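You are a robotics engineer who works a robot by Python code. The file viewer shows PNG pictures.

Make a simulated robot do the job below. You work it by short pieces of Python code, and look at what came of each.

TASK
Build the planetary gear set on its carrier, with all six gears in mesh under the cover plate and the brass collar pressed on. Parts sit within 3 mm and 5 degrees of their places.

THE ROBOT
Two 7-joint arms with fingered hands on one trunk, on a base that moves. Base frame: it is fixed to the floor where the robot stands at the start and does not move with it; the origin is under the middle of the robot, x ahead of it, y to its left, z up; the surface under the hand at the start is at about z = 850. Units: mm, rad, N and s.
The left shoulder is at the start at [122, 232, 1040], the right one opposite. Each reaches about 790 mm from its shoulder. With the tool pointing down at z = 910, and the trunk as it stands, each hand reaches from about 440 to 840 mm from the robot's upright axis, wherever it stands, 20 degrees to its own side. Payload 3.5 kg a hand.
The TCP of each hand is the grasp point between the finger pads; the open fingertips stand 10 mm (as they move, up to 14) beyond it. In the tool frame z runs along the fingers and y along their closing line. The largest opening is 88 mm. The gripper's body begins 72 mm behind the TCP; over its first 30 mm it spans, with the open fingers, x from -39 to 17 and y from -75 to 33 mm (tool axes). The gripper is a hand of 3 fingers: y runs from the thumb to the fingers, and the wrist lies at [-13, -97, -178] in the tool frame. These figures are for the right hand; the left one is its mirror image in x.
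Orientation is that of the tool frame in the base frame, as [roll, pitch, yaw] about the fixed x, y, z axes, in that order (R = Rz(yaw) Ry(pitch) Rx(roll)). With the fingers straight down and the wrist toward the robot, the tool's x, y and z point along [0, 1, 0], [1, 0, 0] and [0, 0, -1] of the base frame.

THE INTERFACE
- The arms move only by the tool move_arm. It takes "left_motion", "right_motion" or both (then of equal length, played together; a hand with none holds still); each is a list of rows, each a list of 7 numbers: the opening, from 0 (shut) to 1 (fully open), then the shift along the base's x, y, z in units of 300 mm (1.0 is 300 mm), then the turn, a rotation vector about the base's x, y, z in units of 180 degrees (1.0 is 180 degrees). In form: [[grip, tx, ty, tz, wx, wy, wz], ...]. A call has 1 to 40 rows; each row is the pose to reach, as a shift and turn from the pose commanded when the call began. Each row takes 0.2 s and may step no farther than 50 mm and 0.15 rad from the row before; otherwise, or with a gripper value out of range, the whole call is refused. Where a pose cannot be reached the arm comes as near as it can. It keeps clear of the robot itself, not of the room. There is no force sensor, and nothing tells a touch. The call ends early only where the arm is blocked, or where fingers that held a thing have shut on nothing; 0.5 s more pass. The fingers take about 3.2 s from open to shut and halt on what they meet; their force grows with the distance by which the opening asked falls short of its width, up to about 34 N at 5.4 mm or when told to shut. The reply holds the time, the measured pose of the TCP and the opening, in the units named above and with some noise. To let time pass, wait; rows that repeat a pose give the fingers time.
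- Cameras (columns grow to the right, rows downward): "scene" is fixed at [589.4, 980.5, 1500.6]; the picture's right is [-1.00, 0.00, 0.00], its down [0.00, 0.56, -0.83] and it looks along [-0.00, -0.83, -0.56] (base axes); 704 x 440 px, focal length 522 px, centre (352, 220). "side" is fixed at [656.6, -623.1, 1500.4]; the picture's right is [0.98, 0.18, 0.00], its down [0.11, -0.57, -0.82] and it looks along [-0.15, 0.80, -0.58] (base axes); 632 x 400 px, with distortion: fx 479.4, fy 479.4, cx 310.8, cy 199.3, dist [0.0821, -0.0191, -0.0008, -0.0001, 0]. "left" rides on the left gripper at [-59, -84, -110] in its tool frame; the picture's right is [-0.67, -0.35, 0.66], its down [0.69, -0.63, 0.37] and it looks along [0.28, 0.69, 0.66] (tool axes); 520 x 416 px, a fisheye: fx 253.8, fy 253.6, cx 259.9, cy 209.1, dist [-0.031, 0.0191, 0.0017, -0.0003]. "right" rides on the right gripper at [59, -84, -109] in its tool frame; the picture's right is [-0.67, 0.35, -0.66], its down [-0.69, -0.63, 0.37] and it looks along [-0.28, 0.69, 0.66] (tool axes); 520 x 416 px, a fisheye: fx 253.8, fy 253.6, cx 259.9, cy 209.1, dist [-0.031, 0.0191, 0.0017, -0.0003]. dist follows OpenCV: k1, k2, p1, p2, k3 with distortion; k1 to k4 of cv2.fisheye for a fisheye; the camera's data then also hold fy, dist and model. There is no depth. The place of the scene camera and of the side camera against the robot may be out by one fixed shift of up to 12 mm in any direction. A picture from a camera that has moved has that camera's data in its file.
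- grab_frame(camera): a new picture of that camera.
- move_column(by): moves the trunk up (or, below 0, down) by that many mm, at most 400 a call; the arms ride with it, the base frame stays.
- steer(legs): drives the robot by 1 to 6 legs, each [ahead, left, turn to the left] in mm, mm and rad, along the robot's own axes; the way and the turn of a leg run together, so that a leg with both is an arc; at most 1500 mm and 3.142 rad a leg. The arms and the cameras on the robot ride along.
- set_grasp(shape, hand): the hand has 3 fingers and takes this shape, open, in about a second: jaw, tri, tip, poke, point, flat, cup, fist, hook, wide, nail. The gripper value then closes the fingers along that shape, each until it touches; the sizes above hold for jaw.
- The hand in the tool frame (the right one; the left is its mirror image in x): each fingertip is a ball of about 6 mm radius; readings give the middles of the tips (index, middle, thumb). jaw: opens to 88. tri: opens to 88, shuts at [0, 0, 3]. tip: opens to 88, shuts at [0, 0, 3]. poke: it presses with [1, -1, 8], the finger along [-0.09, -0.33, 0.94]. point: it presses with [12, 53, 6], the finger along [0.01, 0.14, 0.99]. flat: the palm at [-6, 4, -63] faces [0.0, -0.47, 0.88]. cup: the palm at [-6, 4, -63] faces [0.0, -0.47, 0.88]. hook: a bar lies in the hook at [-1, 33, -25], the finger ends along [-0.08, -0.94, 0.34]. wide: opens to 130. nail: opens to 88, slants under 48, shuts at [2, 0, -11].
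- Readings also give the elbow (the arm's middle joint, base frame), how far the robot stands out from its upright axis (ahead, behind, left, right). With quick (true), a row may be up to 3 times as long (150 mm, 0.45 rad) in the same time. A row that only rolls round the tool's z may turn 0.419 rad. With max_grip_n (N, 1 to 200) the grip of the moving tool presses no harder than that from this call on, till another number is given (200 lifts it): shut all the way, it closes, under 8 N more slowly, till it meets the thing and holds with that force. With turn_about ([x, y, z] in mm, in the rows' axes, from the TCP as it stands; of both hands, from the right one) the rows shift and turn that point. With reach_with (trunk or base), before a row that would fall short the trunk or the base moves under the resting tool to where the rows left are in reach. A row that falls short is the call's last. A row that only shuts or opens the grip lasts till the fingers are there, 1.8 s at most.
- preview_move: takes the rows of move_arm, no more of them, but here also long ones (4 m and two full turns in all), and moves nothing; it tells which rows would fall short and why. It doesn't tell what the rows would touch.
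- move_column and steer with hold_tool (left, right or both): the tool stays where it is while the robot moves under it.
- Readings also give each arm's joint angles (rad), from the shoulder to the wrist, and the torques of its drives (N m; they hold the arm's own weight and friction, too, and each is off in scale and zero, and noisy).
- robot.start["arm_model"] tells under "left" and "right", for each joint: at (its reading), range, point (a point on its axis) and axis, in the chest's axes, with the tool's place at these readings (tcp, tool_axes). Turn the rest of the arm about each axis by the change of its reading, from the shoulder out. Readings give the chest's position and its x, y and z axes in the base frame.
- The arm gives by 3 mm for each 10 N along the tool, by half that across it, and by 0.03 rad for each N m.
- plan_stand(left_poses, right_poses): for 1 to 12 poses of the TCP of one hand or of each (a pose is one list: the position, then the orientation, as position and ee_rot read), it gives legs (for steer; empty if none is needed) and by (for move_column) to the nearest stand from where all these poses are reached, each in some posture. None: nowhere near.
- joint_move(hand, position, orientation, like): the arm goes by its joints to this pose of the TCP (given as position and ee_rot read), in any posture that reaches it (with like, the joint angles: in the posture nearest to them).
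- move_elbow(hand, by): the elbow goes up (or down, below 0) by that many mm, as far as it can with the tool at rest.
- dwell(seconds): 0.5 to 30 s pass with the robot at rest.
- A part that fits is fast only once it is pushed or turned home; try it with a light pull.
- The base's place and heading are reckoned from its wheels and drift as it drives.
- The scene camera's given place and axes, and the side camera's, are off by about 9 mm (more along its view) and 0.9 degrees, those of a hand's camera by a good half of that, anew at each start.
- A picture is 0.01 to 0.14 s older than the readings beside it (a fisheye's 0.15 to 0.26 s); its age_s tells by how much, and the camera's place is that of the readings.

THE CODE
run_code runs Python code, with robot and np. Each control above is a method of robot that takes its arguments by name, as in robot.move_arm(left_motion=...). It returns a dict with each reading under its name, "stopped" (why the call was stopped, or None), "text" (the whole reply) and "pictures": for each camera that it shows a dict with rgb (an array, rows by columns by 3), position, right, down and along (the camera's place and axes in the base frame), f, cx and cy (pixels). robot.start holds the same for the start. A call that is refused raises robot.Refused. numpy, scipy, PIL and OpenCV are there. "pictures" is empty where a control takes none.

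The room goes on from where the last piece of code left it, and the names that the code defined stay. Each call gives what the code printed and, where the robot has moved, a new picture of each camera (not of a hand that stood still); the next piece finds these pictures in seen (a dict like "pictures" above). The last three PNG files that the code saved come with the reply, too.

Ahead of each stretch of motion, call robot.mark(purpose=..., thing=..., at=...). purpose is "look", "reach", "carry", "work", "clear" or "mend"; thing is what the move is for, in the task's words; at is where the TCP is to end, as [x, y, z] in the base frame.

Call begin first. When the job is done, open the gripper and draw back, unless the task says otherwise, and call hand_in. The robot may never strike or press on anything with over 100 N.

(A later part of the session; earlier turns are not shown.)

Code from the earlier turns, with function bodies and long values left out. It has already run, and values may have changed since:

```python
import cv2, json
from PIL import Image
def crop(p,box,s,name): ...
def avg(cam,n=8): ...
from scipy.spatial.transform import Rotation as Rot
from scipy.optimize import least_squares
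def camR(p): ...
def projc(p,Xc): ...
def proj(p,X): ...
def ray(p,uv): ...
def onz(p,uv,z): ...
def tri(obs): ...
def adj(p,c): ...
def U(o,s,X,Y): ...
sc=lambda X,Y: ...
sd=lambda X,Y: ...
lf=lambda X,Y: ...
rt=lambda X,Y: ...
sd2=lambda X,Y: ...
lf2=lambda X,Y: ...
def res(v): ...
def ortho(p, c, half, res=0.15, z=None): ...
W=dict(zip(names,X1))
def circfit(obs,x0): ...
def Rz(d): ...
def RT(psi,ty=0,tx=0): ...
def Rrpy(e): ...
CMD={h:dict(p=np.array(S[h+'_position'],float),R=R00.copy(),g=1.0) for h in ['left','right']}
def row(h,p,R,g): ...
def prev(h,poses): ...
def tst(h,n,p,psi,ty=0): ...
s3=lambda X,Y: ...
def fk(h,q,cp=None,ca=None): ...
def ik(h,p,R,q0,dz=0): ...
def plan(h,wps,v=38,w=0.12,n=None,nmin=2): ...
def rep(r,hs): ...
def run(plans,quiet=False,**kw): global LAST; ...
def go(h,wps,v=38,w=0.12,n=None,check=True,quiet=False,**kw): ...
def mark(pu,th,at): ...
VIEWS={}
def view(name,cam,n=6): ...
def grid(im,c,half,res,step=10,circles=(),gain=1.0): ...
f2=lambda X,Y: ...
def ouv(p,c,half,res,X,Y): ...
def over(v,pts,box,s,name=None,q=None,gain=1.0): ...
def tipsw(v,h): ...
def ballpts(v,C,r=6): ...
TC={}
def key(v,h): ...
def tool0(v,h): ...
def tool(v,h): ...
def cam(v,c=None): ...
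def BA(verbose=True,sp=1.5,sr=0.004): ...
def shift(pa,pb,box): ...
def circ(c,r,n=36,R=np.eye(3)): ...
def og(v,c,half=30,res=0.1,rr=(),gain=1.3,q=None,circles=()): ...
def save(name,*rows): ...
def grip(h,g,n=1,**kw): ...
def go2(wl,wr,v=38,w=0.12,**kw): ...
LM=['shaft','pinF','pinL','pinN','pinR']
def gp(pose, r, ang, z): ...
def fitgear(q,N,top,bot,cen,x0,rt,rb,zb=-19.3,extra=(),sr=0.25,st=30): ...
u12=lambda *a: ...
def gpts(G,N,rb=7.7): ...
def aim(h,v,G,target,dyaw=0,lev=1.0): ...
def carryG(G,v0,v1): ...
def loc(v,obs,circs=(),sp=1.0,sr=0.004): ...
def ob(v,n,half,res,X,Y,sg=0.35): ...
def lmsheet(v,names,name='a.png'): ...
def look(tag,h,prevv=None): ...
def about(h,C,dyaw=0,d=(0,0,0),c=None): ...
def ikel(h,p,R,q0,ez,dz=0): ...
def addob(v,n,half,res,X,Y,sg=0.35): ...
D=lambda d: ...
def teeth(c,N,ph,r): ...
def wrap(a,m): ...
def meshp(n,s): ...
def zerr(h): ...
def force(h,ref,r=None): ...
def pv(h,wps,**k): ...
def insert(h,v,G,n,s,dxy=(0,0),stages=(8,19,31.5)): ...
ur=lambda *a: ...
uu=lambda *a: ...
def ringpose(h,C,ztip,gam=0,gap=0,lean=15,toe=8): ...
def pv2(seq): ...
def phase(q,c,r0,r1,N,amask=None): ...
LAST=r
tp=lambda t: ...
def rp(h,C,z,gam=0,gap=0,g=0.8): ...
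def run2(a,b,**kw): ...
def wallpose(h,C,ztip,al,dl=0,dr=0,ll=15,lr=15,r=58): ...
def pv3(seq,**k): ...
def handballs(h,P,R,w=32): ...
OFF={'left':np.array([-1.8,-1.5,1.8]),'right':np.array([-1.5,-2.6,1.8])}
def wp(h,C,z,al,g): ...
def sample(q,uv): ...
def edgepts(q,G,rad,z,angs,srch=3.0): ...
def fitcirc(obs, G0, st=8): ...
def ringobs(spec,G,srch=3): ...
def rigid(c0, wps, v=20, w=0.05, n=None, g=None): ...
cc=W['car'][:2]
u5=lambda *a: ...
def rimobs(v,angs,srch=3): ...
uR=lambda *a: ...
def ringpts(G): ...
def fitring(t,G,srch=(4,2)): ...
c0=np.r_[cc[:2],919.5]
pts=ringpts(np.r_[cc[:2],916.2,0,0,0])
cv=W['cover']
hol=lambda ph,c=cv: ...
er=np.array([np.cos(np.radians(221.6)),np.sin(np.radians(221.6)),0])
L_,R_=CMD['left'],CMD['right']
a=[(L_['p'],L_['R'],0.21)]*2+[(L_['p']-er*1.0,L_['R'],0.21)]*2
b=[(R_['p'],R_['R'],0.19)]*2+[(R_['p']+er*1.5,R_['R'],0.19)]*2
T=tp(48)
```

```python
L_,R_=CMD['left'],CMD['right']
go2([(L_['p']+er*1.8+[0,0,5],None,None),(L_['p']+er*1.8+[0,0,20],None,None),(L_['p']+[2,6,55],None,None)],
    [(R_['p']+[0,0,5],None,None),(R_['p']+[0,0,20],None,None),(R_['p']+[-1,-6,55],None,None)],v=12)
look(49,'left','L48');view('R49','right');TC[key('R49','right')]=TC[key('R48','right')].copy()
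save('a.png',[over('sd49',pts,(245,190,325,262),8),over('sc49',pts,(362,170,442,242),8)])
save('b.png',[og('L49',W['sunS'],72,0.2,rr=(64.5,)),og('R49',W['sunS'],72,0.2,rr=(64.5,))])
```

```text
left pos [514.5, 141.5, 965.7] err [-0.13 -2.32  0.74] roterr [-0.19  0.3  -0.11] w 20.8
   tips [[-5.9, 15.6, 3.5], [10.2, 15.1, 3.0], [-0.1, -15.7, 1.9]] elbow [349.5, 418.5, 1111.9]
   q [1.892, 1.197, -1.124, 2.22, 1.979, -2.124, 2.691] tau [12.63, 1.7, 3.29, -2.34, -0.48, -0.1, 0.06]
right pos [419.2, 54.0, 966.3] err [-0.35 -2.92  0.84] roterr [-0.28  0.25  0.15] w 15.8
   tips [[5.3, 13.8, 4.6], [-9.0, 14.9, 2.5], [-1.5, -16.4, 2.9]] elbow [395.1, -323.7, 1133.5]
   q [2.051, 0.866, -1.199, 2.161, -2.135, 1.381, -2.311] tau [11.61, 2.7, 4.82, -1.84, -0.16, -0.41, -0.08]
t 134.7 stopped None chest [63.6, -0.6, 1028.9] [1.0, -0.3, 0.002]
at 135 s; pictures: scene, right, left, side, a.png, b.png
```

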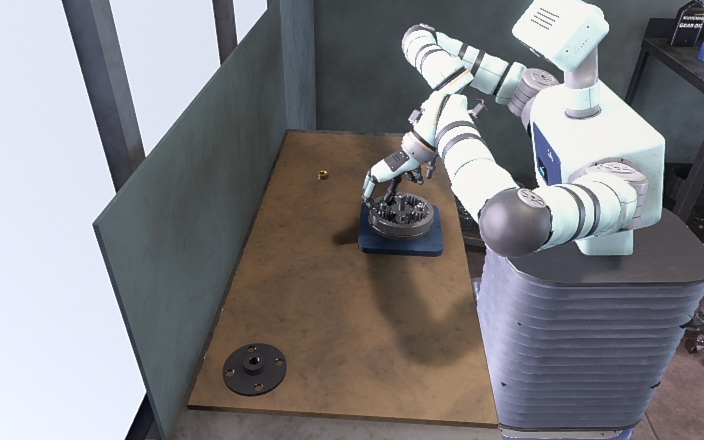

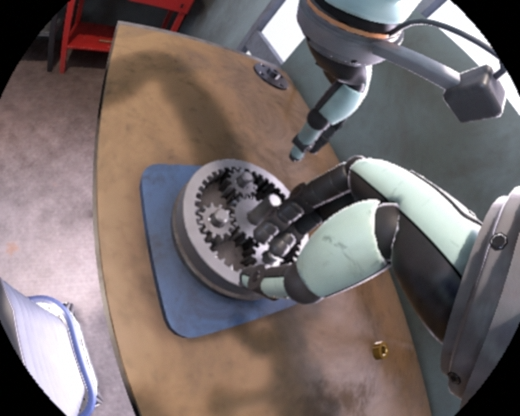

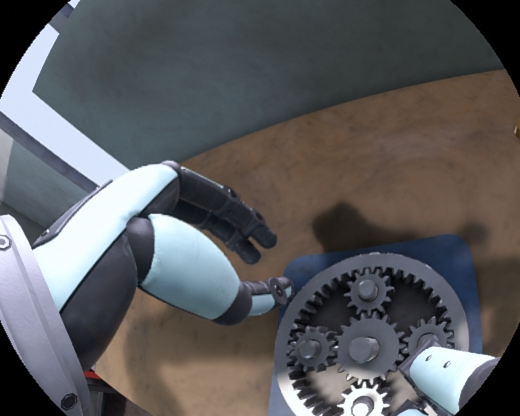

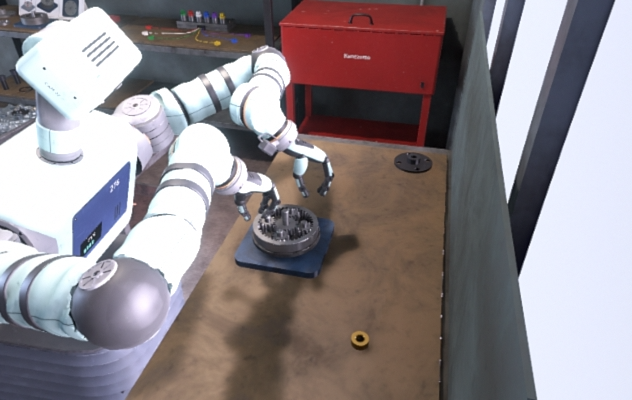

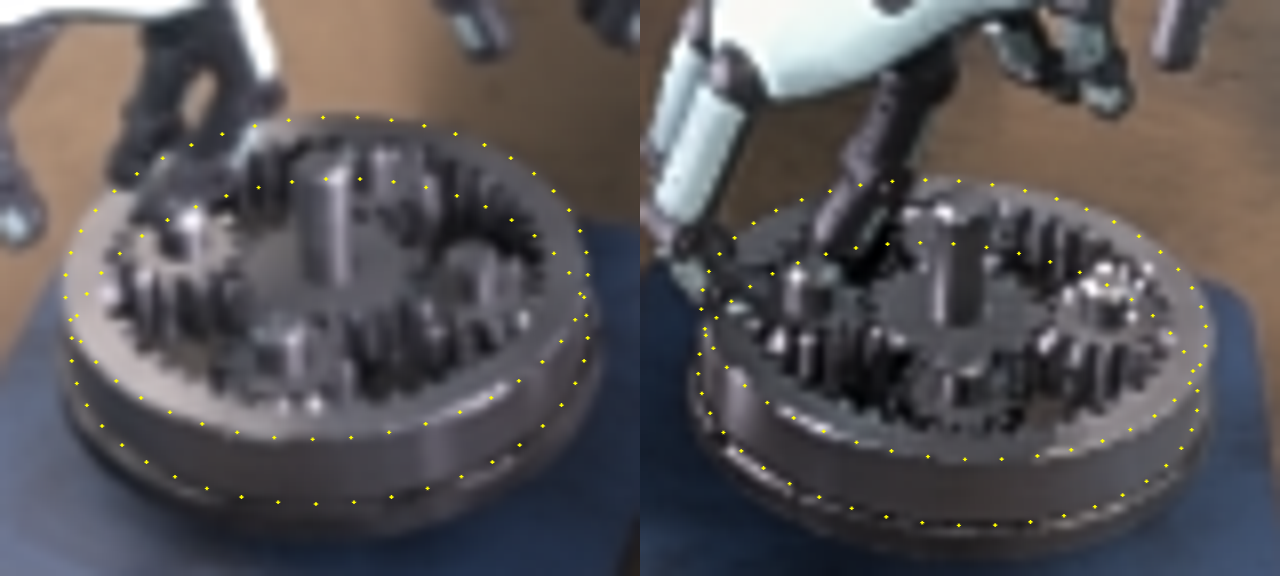

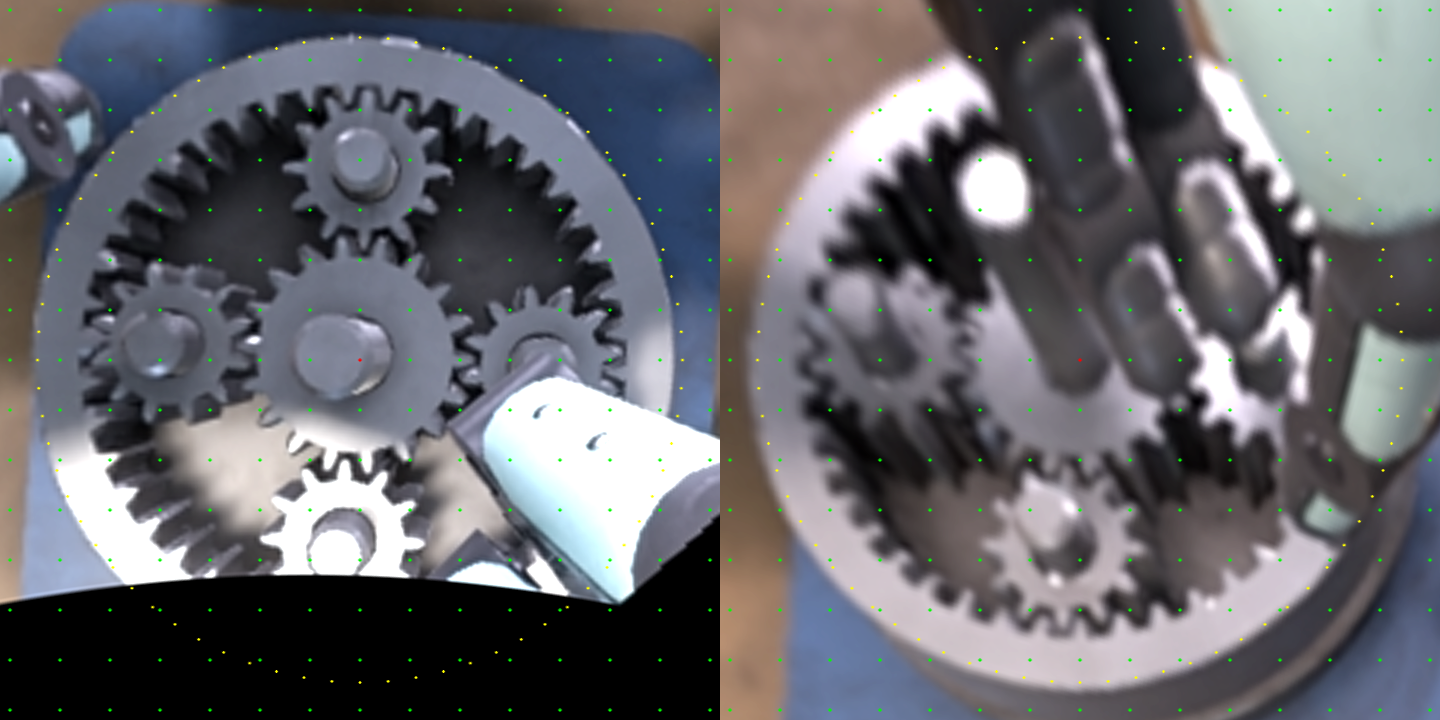

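```python
Rc=RT(20)
gcL=np.array([0.5,-1,2.7])
pg=np.r_[cv[:2],877.5]-Rc@gcL-OFF['left']
print(pg)
wl=[(np.array([600,290,975.]),None,0.4),(pg+[-4,-8,42],Rc,0.62),(pg+[0,0,28],Rc,0.62)]
wl[0]=(wl[0][0],RT(24,5),0.4)
print(Rot.from_matrix(RT(28,11).T@CMD['left']['R']).as_rotvec(),Rot.from_matrix(RT(28,-11).T@CMD['left']['R']).as_rotvec())
print(pv('left',wl+[(pg,None,None)]))
print(prev('left',[(pg+[0,0,28],Rc),(pg,Rc),(pg+[0,0,90],Rc),(np.r_[cc[:2],985],RT(-0.4)),(np.r_[cc[:2],930],RT(-0.4))]))
print(pv('right',[((470,-180,970),RT(40),0.6)]))
```

```text
[715.68 464.6  878.4 ]
[ 0.   -0.39 -0.  ] [ 0. -0. -0.]
every row is in reach
every row is in reach
left fingertips at the last pose, as now bent (base frame): [[478.0, 89.0, 929.0], [479.0, 105.0, 929.0], [447.0, 95.0, 930.0]]
every row is in reach
at 135 s; pictures: scene, side
```

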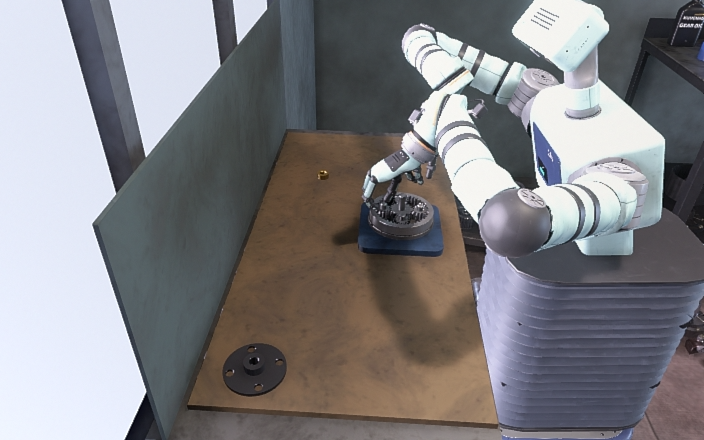

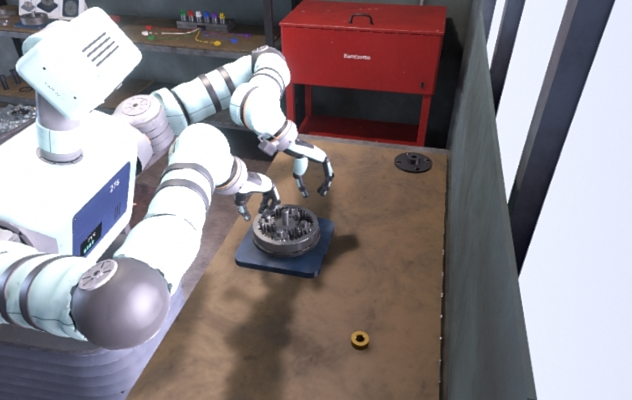

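```python
pg=np.r_[cv[:2],876.0]-Rc@gcL-OFF['left']
mark('reach','cover plate',pg)
wl=[(np.array([610,295,975.]),RT(24,-5),0.42),(pg+[-4,-8,46],Rc,0.62),(pg+[0,0,24],Rc,0.62)]
wr=[((432,-20,978),RT(40,6),0.3),((470,-180,970),RT(40),0.6)]
print(Rot.from_matrix(RT(40,9).T@CMD['right']['R']).as_rotvec())
go2(wl,wr)
look(50,'left');view('R50','right')
cvp=lambda G:list(gp(G,16,np.arange(0,360,15),0))+list(gp(G,48,np.arange(0,360,6),-15))+[x for k in range(4) for x in circ(gp(G,37.5,90*k,-15),6,12)]
Gc=np.r_[cv,0,0,17]
save('a.png',[over('L50',cvp(Gc)+list(tipsw('L50','left')),(190,200,360,370),6,gain=1.3)])
save('b.png',[over('sc50',cvp(Gc)+list(tipsw('L50','left')),(215,315,295,402),8,gain=1.4),over('sd50',cvp(Gc)+list(tipsw('L50','left')),(380,108,450,195),8,gain=1.4)])
```

```text
[ 0. -0. -0.]
left pos [715.6, 464.1, 903.7] err [-0.08 -0.5   2.8 ] roterr [ 0.04  0.23 -0.11] w 51.8
   tips [[-5.4, 33.0, 1.6], [8.7, 32.5, 3.3], [-0.2, -32.8, 1.7]] elbow [335.4, 452.0, 1027.7]
   q [1.452, 1.201, -0.782, 1.03, 1.517, -1.44, 0.908] tau [14.97, 5.34, 3.06, 1.54, -0.14, 0.17, 0.08]
right pos [469.4, -183.0, 971.4] err [-0.6 -3.   1.4] roterr [0.15 0.17 0.06] w 51.6
   tips [[5.8, 31.2, 3.6], [-10.6, 32.0, 3.0], [-0.3, -33.6, 1.9]] elbow [235.7, -493.0, 1136.2]
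   q [2.014, 1.656, -1.342, 2.276, -1.728, 1.154, -3.011] tau [7.75, 0.44, 4.84, -1.93, 0.07, -0.36, -0.15]
t 138.5 stopped None chest [63.6, -0.7, 1028.7] [1.0, -0.3, 0.002]
at 138 s; pictures: scene, right, left, side, a.png, b.png
```

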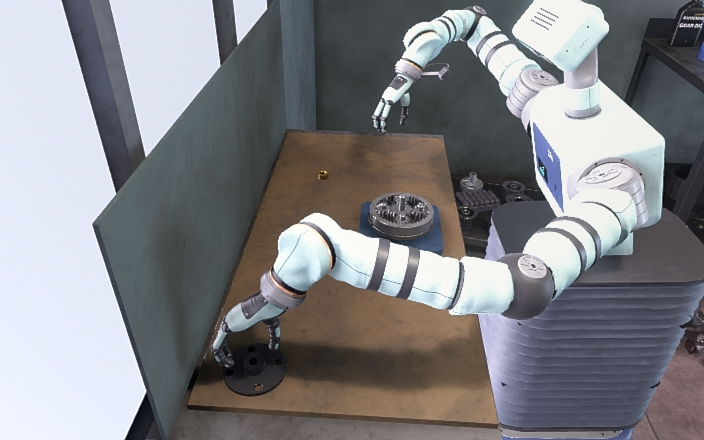

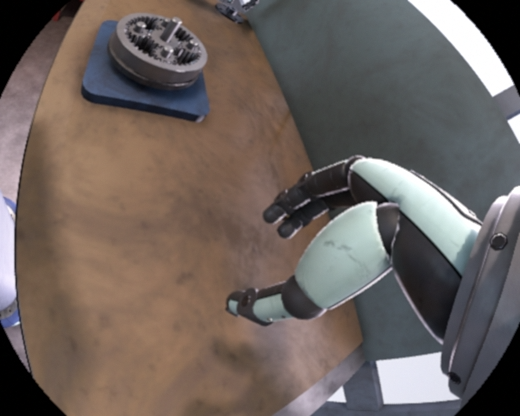

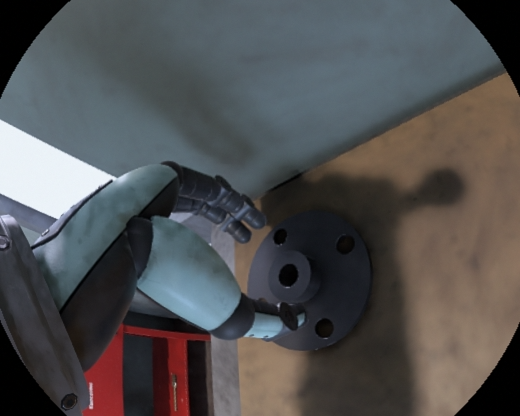

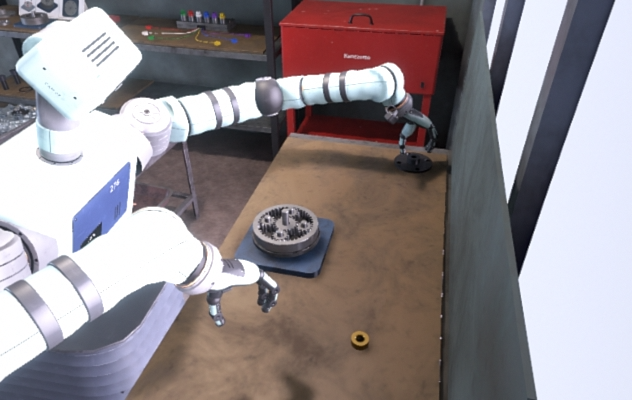

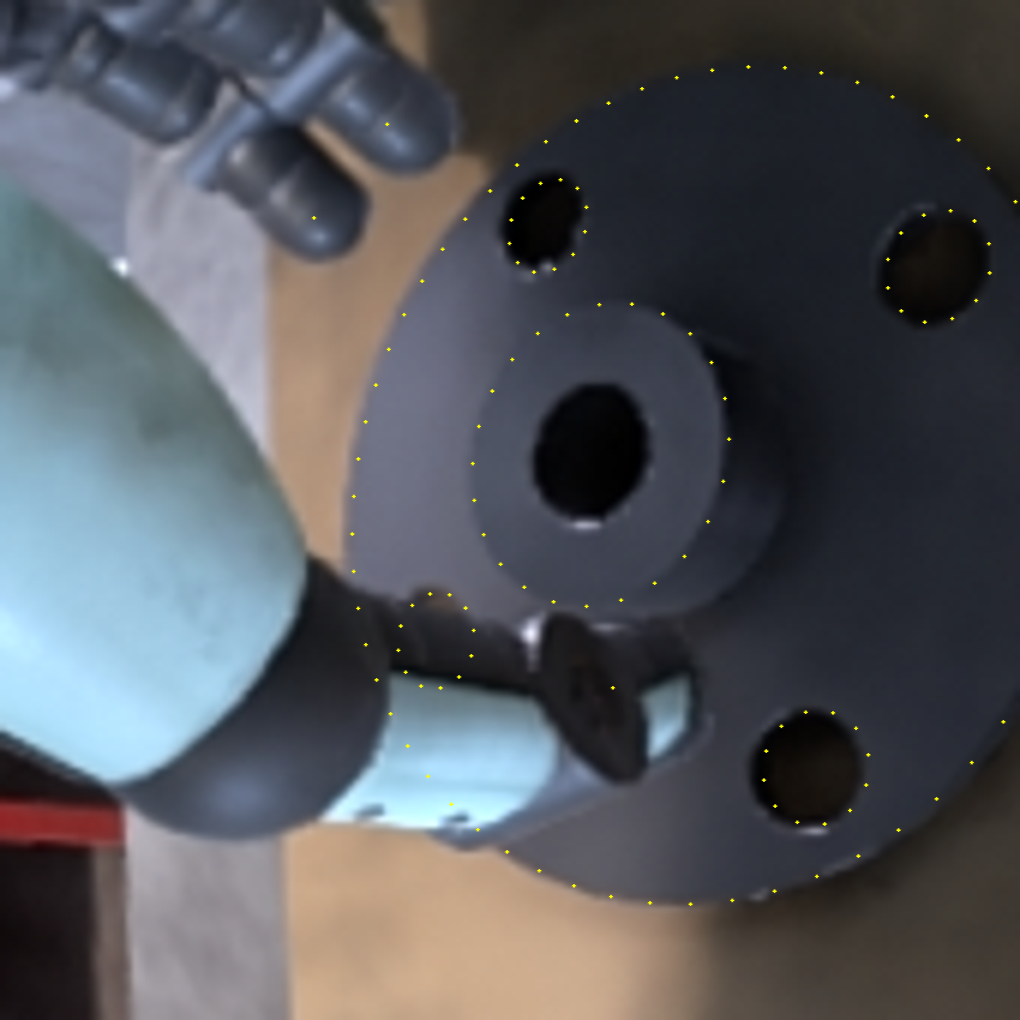

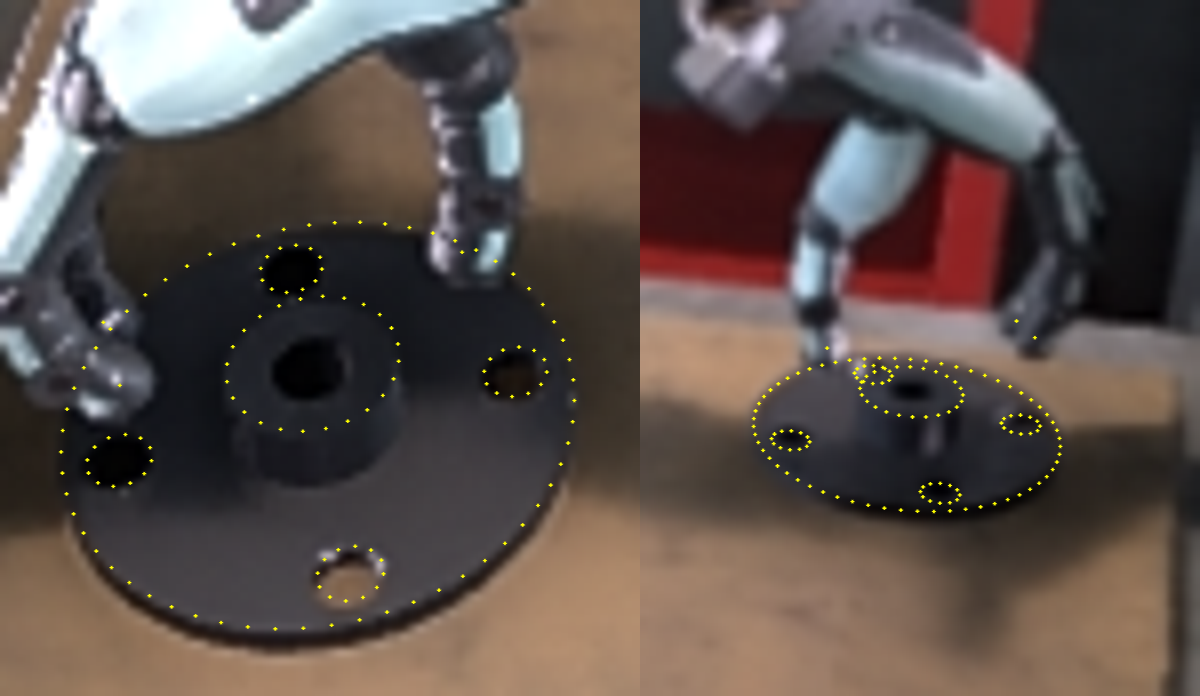

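```python
CG=dict(R=48.0,zp=-15.0,rh=16.0,rb=7.3,ro=6.4)
def Rg(G): return Rot.from_rotvec(np.radians([G[3],G[4],0])).as_matrix()
def cfeat(G,CG=CG):
    F={'rim':(gp(G,0,0,CG['zp']),CG['R']),'hub':(G[:3],CG['rh']),'bore':(G[:3],CG['rb'])}
    for k in range(4): F['h%d'%k]=(gp(G,37.5,90*k,CG['zp']),CG['ro'])
    return F
def cedge(v,G,name,angs,srch,thr=4):
    q=cam(v);c,rad=cfeat(G)[name];out=[];rr=np.arange(-srch,srch+.01,.1);R=Rg(G)
    for a in angs:
        t=np.radians(a)+np.linspace(-.8,.8,5)/rad
        X=c+np.stack([(rad+rr)[:,None]*np.cos(t),(rad+rr)[:,None]*np.sin(t),0*rr[:,None]*t],-1)@R.T;uv=proj(q,X)
        H,Wd=q['rgb'].shape[:2]
        if uv.min()<2 or uv[...,0].max()>Wd-2 or uv[...,1].max()>H-2: continue
        s=sample(q,uv).mean(1);g=np.linalg.norm(s[6:]-s[:-6],axis=1);k=g.argmax()
        if 0<k<len(g)-1 and g[k]>thr: out.append((v,name,uv[k+3,2]))
    return out
def cfit(obs,G0,free=range(6),geo=(),sg={'left':.25,'right':.7,'scene':.7,'side':.8},st=5):
    free=list(free);ds=[(cam(v)['position'],ray(cam(v),uv),sg[VIEWS[v]['cam']]) for v,n,uv in obs]
    def un(x):
        G=G0.copy();G[free]=x[:len(free)];C=dict(CG);C.update(dict(zip(geo,x[len(free):])));return G,C
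    def f(x):
        G,C=un(x);F=cfeat(G,C);n=Rg(G)[:,2];r=[]
        for (v,nm,uv),(o,d,s) in zip(obs,ds):
            c,rad=F[nm];X=o+d*((c-o)@n)/(d@n);r.append((np.linalg.norm(X-c)-rad)/s)
        return np.r_[r,G[3]/st,G[4]/st]
    s=least_squares(f,np.r_[G0[free],[CG[k] for k in geo]],loss='cauchy');G,C=un(s.x)
    print('cover',G,{k:round(C[k],2) for k in geo},'n',len(obs),'med',np.median(np.abs(s.fun)).round(2),'sd',np.sqrt(np.diag(np.linalg.inv(s.jac.T@s.jac))))
    return G,C
def cobs(v,G,srch,names=('rim','hub','bore','h0','h1','h2','h3')):
    return [o for n in names for o in cedge(v,G,n,np.arange(0,360,{'rim':5,'hub':12}.get(n,20)),srch)]
def cvp(G): return [x for n,(c,r) in cfeat(G).items() for x in circ(c,r,{'rim':60,'hub':24}.get(n,12),Rg(G))]
G=Gc.copy()
for s_ in (2.5,1.5):
    o=cobs('L50',G,s_,('rim','hub','bore','h0','h2','h3'));G,C=cfit(o,G,free=(0,1,2,5),geo=('R','zp','rh','rb','ro'));CG.update(C)
G50=G.copy()
cfit(o,G)
o2=cobs('sc49',Gc,2.5,('hub','bore','h0','h1','h2','h3'));cfit(o2,Gc,free=(0,1,5))
P,R=tool('L50','left');print('tool',P,'cmd',CMD['left']['p'],'hub in tool',R.T@(G50[:3]-P))
im=over('L50',cvp(G50),(230,200,390,360),6,gain=1.6)
for v,n,u in o: cv2.circle(im,(int((u[0]-230)*6),int((u[1]-200)*6)),2,(255,0,0),-1)
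Image.fromarray(im).save('a.png')
```

```text
cover [712.67 463.23 883.91   0.     0.    16.5 ] {'R': np.float64(47.82), 'zp': np.float64(-14.05), 'rh': np.float64(15.9), 'rb': np.float64(7.18), 'ro': np.float64(6.16)} n 152 med 0.48 sd [0.1  0.16 0.27 0.11 0.11 0.13 0.08 0.08 0.05]
cover [712.71 463.27 883.79   0.     0.    16.51] {'R': np.float64(47.82), 'zp': np.float64(-14.01), 'rh': np.float64(15.9), 'rb': np.float64(7.21), 'ro': np.float64(6.16)} n 148 med 0.48 sd [0.1  0.16 0.26 0.1  0.11 0.12 0.08 0.08 0.05]
cover [712.72 463.3  883.7    0.1   -0.06  16.49] {} n 148 med 0.4 sd [0.07 0.09 0.16 0.14 0.15 0.12]
cover [712.76 465.11 883.1    0.     0.    16.71] {} n 103 med 0.31 sd [0.14 0.11 0.25]
tool [715.6 464.1 903.7] cmd [715.68 464.6  900.9 ] hub in tool [ 0.16 -2.92 19.93]
at 138 s; pictures: a.png
```

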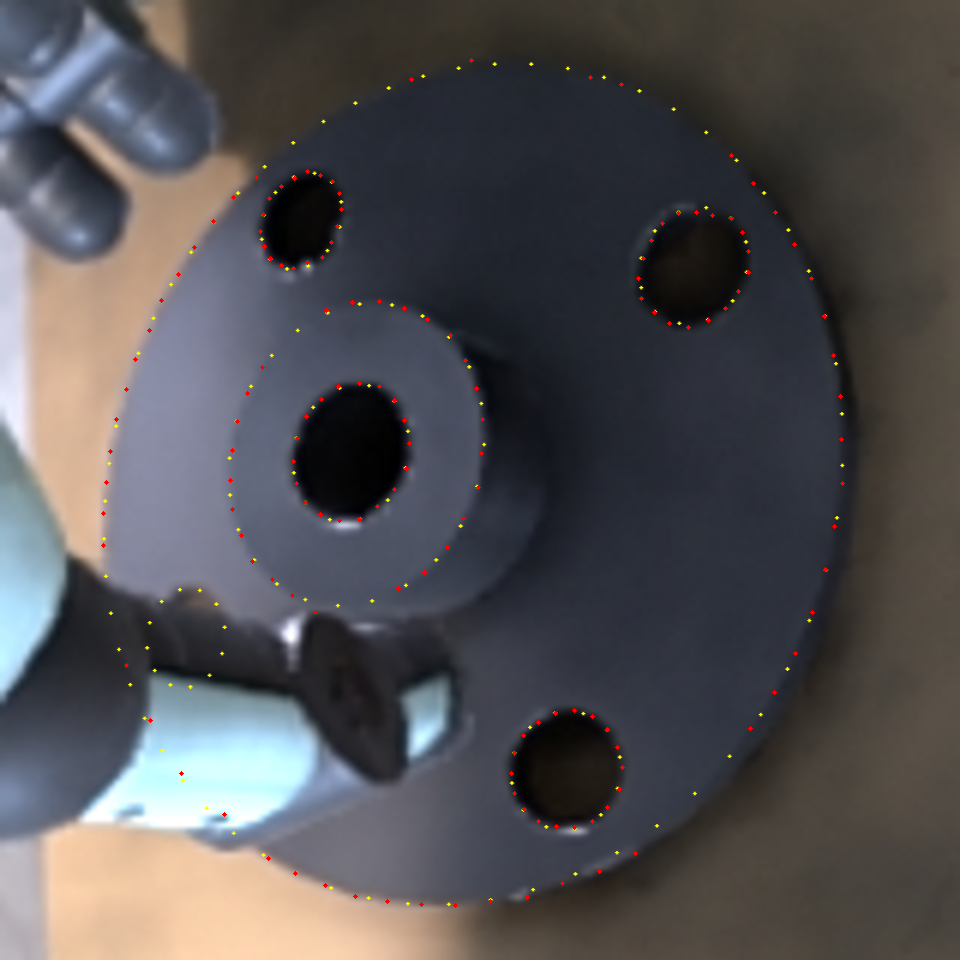

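```python
pg=CMD['left']['p']+R@(R.T@(G50[:3]-P)-np.array([0.5,-0.8,-3.6]));print(pg)
mark('reach','cover plate',pg)
go('left',[(pg,None,0.52)],v=14)
grip('left',0.0,n=5,max_grip_n=11)
look(51,'left')
def cfit2(v,G,names=('rim','hub','bore','h0','h2','h3'),ss=(3,1.5)):
    for s_ in ss: G,_=cfit(cobs(v,G,s_,names),G)
    P,R=tool(v,'left');print('hub in tool',R.T@(G[:3]-P),'axis in tool',np.degrees(R.T@Rg(G)[:,2])[:2]);return G
G51=cfit2('L51',G50,('rim','hub','bore','h2','h3'))
over('L51',cvp(G51)+list(tipsw('L51','left')),(195,165,375,355),5,'a.png',gain=1.6);
```

```text
[713.7  463.58 877.38]
left pos [712.7, 463.2, 879.7] err [-1.   -0.38  2.32] roterr [ 0.04  0.23 -0.11] w 45.4
   tips [[-5.6, 29.2, 4.1], [9.1, 29.6, 3.1], [-0.5, -28.8, 2.0]] elbow [330.0, 453.2, 1017.8]
   q [1.4, 1.204, -0.784, 1.066, 1.491, -1.393, 0.925] tau [15.66, 4.97, 3.25, 1.23, -0.18, 0.27, 0.07]
t 139.5 stopped None chest [63.6, -0.8, 1028.7] [1.0, -0.3, 0.002]
left pos [713.4, 463.2, 879.5] err [-0.3  -0.38  2.12] roterr [ 0.04  0.23 -0.16] w 25.9
   tips [[-5.8, 17.6, 3.0], [8.5, 19.7, 2.2], [0.4, -20.0, 2.2]] elbow [330.8, 452.9, 1017.9]
   q [1.4, 1.203, -0.784, 1.063, 1.491, -1.391, 0.922] tau [14.9, 5.74, 3.17, 0.79, -0.29, 0.07, 0.06]
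t 141.6 stopped None chest [63.8, -0.9, 1028.7] [1.0, -0.3, 0.002]
cover [711.6  462.61 883.19   0.49  -0.22  16.29] {} n 130 med 0.53 sd [0.09 0.1  0.14 0.22 0.18 0.17]
cover [711.55 462.57 883.26   0.46  -0.31  16.28] {} n 121 med 0.5 sd [0.09 0.1  0.14 0.18 0.18 0.16]
hub in tool [ 0.05 -1.97 -3.75] axis in tool [-0.21 -0.66]
at 142 s; pictures: scene, left, side, a.png
```

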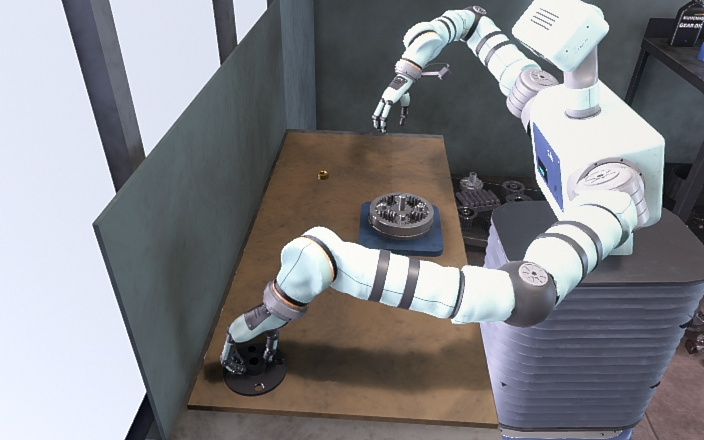

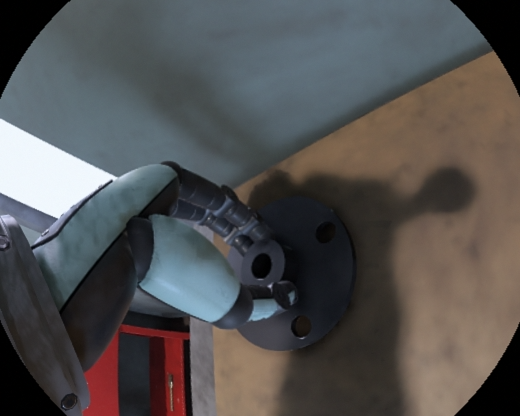

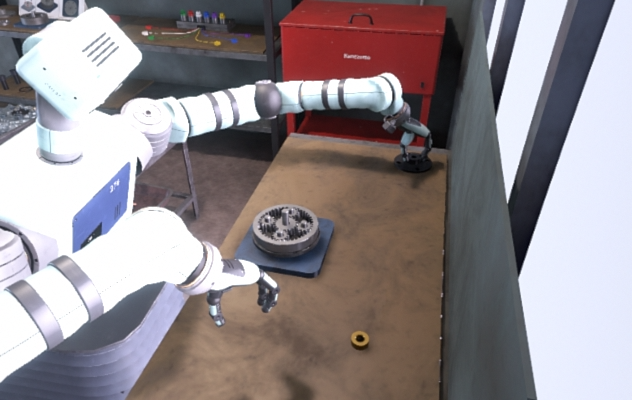

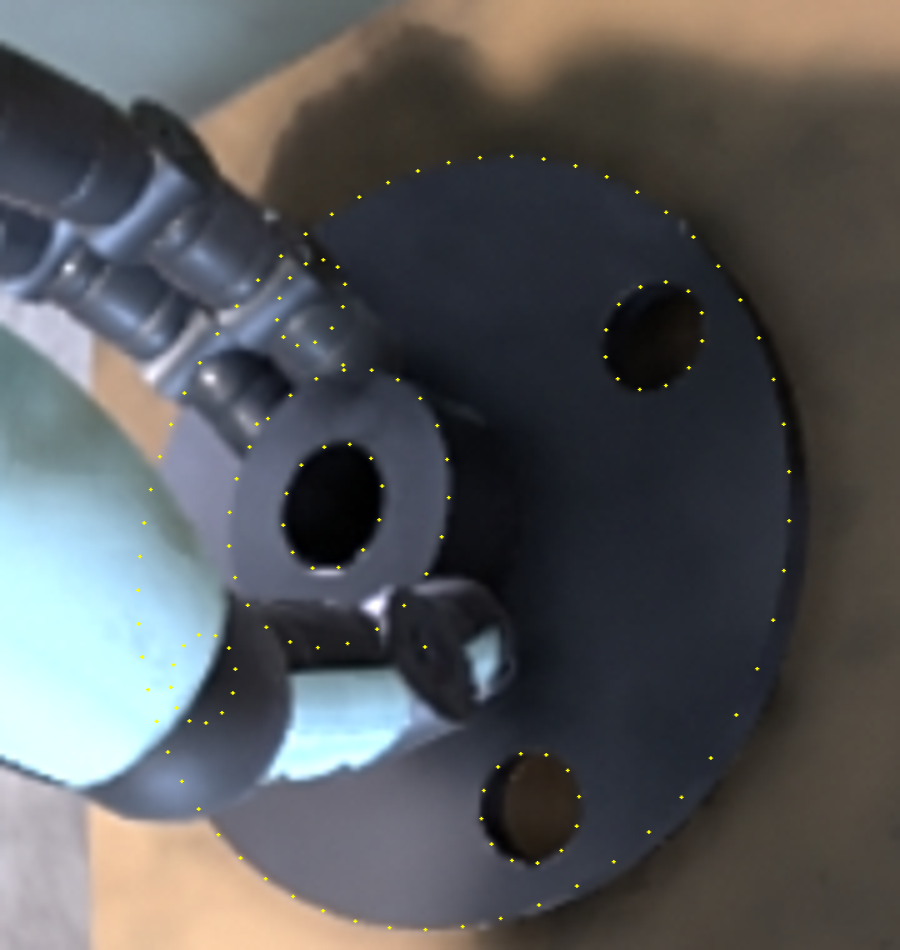

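```python
refC=LAST
mark('carry','cover plate',np.r_[cc[:2],932])
go('left',[(CMD['left']['p']+[0,0,12],None,None),(CMD['left']['p']+[-5,-6,35],None,None)],v=14)
look(52,'left');print(force('left',refC))
G52=cfit2('L52',carryG(G51,'L51','L52'),('rim','hub','bore','h2','h3'))
over('L52',cvp(G52)+list(tipsw('L52','left')),(195,165,375,355),5,'a.png',gain=1.6);
```

```text
left pos [707.9, 455.9, 914.8] err [-0.8  -1.68  2.42] roterr [ 0.04  0.23 -0.11] w 25.0
   tips [[-4.8, 18.7, 3.8], [8.5, 19.7, 2.2], [0.4, -20.0, 2.2]] elbow [330.2, 458.1, 1031.6]
   q [1.45, 1.23, -0.77, 1.103, 1.534, -1.489, 0.967] tau [17.86, 5.28, 4.05, 1.18, -0.28, 0.34, 0.05]
t 142.7 stopped None chest [64.1, -0.4, 1028.7] [1.0, -0.3, 0.002]
[-0.07  0.81 -2.92]
cover [706.28 458.6  918.01  -1.57  -0.06  17.14] {} n 134 med 0.75 sd [0.09 0.1  0.13 0.22 0.18 0.19]
cover [706.31 458.71 917.9   -1.78  -0.01  17.22] {} n 129 med 0.54 sd [0.08 0.09 0.13 0.19 0.14 0.18]
hub in tool [ 3.19 -0.55 -3.09] axis in tool [1.79 0.4 ]
at 143 s; pictures: scene, left, side, a.png
```

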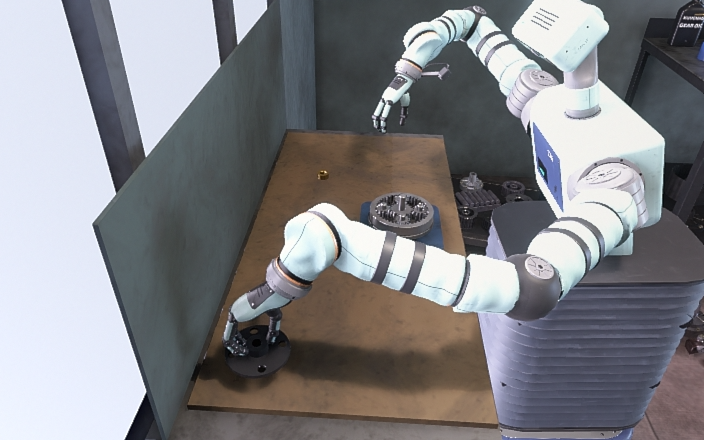

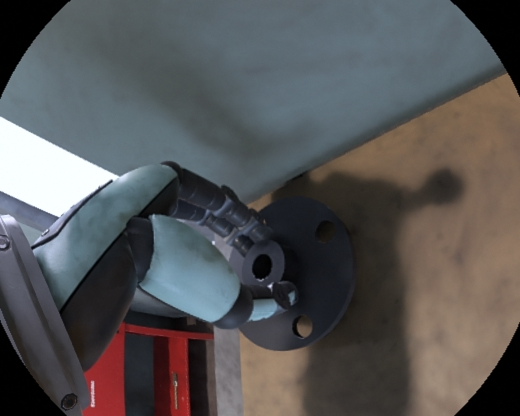

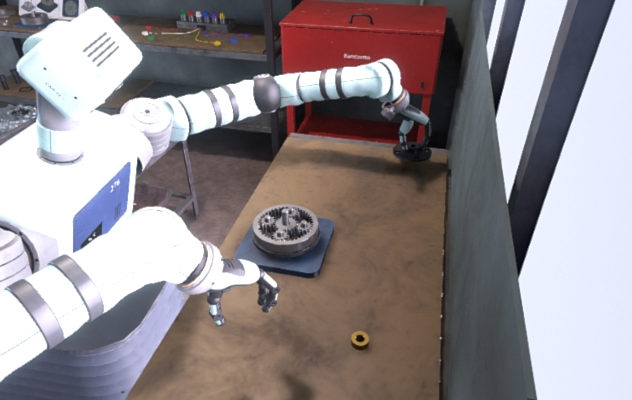

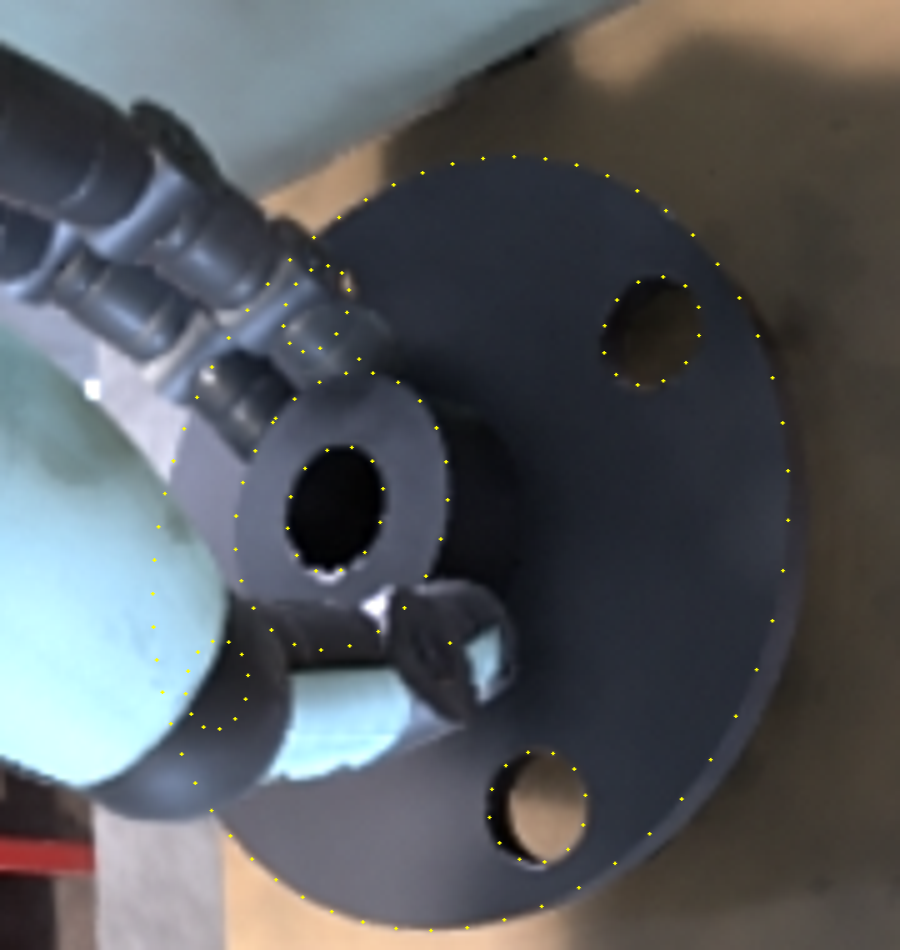

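```python
def incam(v,G): q=cam(v);M=camR(q);return M.T@(G[:3]-q['position']),np.degrees(M.T@Rg(G)[:,2])
print(incam('L51',G51),incam('L52',G52),carryG(G51,'L51','L52'))
Gq=G52.copy();Gq[:2]=tool('L52','left')[0][:2]+(tool('L52','left')[1]@[1.2,-1.2,0])[:2];Gq[3:5]*=0.8
p,Rn=aim('left','L52',Gq,np.r_[cc[:2],977],dyaw=-3.4-G52[5]);p[:2]+=[0.8,0]
print(p)
p0=CMD['left']['p']
Rm=Rot.from_rotvec(0.45*Rot.from_matrix(Rn@CMD['left']['R'].T).as_rotvec()).as_matrix()@CMD['left']['R']
go('left',[(np.r_[p0[:2]+(p[:2]-p0[:2])*0.42,975],Rm,None),(p+[8,12,13],Rn,None),(p,None,None)],v=30)
look(53,'left');view('R53','right')
G53=cfit2('L53',carryG(G52,'L52','L53'),('rim','hub','bore','h2','h3'));print(incam('L53',G53))
over('L53',cvp(G53)+pts+[W[n] for n in LM],(195,165,415,385),4,'a.png',gain=1.6);
save('b.png',[over('sd53',cvp(G53)+pts[:45],(245,175,325,262),8,gain=1.3),over('sc53',cvp(G53)+pts[:45],(362,155,442,242),8,gain=1.3)])
```

```text
(array([  0.75,  31.58, 137.5 ]), array([-37.19, -20.46, -38.49])) (array([  1.05,  32.04, 138.03]), array([-38.82, -19.77, -37.22])) [706.44 458.47 918.62   0.38  -0.3   16.34]
[467.47  96.8  971.46]
left pos [465.8, 96.0, 973.6] err [-1.67 -0.8   2.14] roterr [-0.14 -0.01  0.17] w 25.8
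   tips [[-4.8, 18.7, 3.8], [9.8, 19.0, 3.4], [0.7, -19.6, 1.6]] elbow [363.7, 391.8, 1122.9]
   q [1.967, 1.098, -1.098, 2.292, 2.037, -2.096, 2.309] tau [13.31, 2.33, 3.98, -3.43, -0.95, -0.18, 0.06]
t 147.0 stopped None chest [64.6, 1.0, 1027.9] [1.0, -0.3, 0.002]
cover [464.41  98.32 976.07  -0.07  -0.02  -4.26] {} n 139 med 0.89 sd [0.11 0.1  0.14 0.15 0.14 0.17]
cover [464.43  98.4  976.01  -0.1   -0.07  -4.24] {} n 126 med 0.66 sd [0.1  0.09 0.13 0.18 0.15 0.17]
hub in tool [ 2.43 -1.36 -2.37] axis in tool [1.3  0.42]
(array([  0.66,  32.2 , 138.04]), array([-38.61, -20.04, -37.28]))
at 147 s; pictures: scene, left, side, a.png, b.png
```

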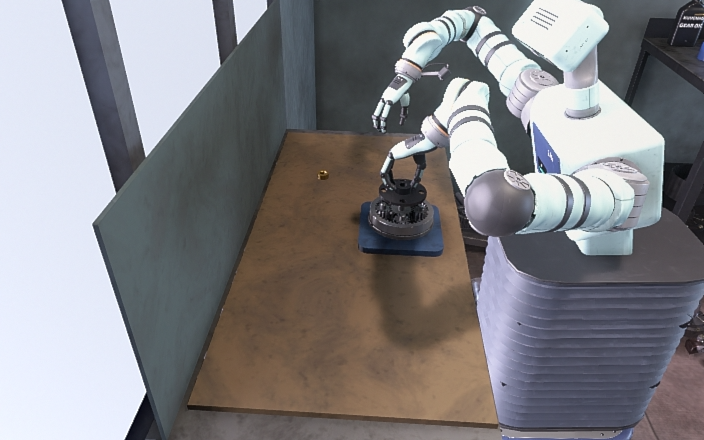

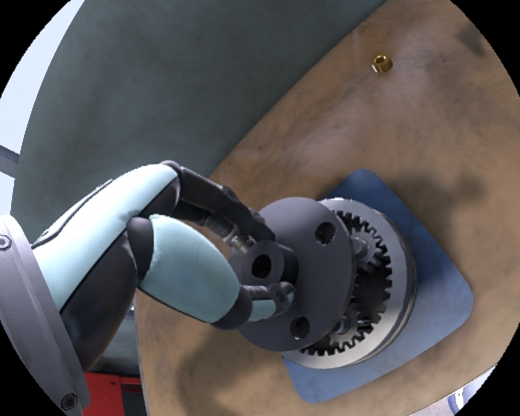

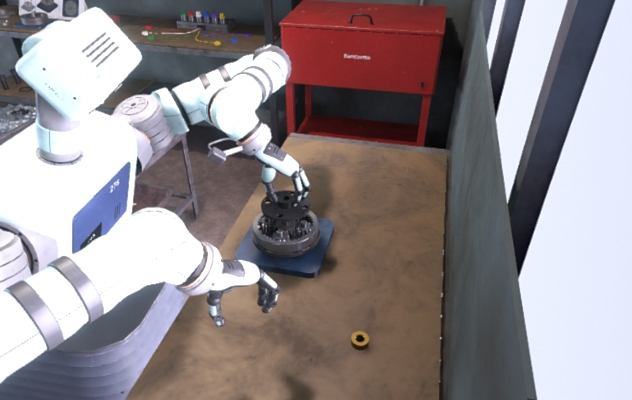

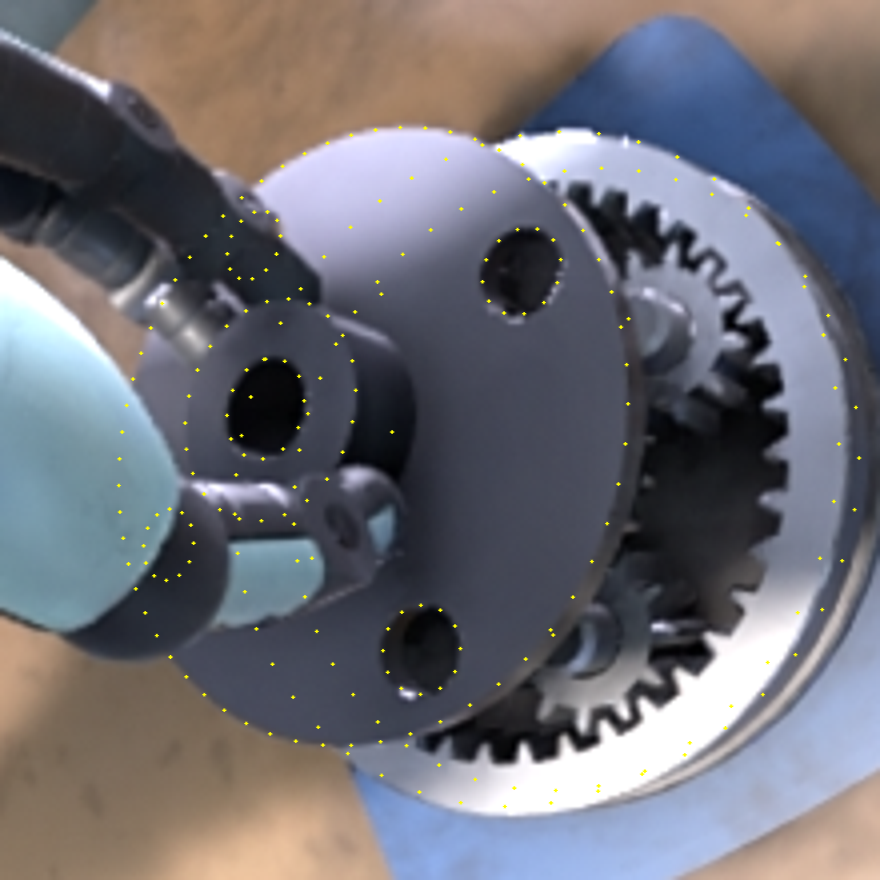

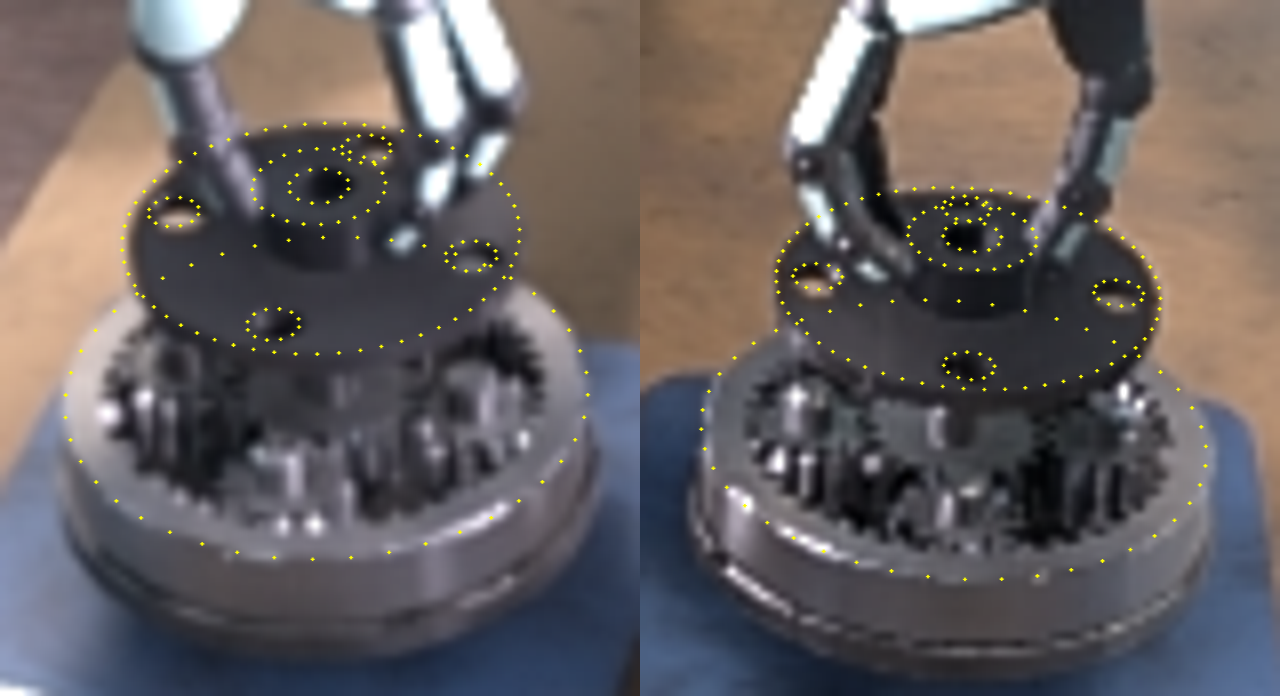

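```python
lmsheet('L49',['shaft','pinF','pinL','pinN'],'a.png')
ims=[og('L53',np.r_[W[n][:2],916.2],12,0.08,rr=(5.5,6.2),gain=1.8) for n in ['pinR','pinN']]+[og('L53',W['collar'],24,0.16,rr=(7,15),gain=1.4),og('R53',W['pinR'],12,0.08,rr=(5,),gain=1.4)]
save('b.png',ims)
over('R53',cvp(G53)+pts[:45],(90,0,230,100),8,'c.png',gain=1.3);
```

```text
at 147 s; pictures: a.png, b.png, c.png
```

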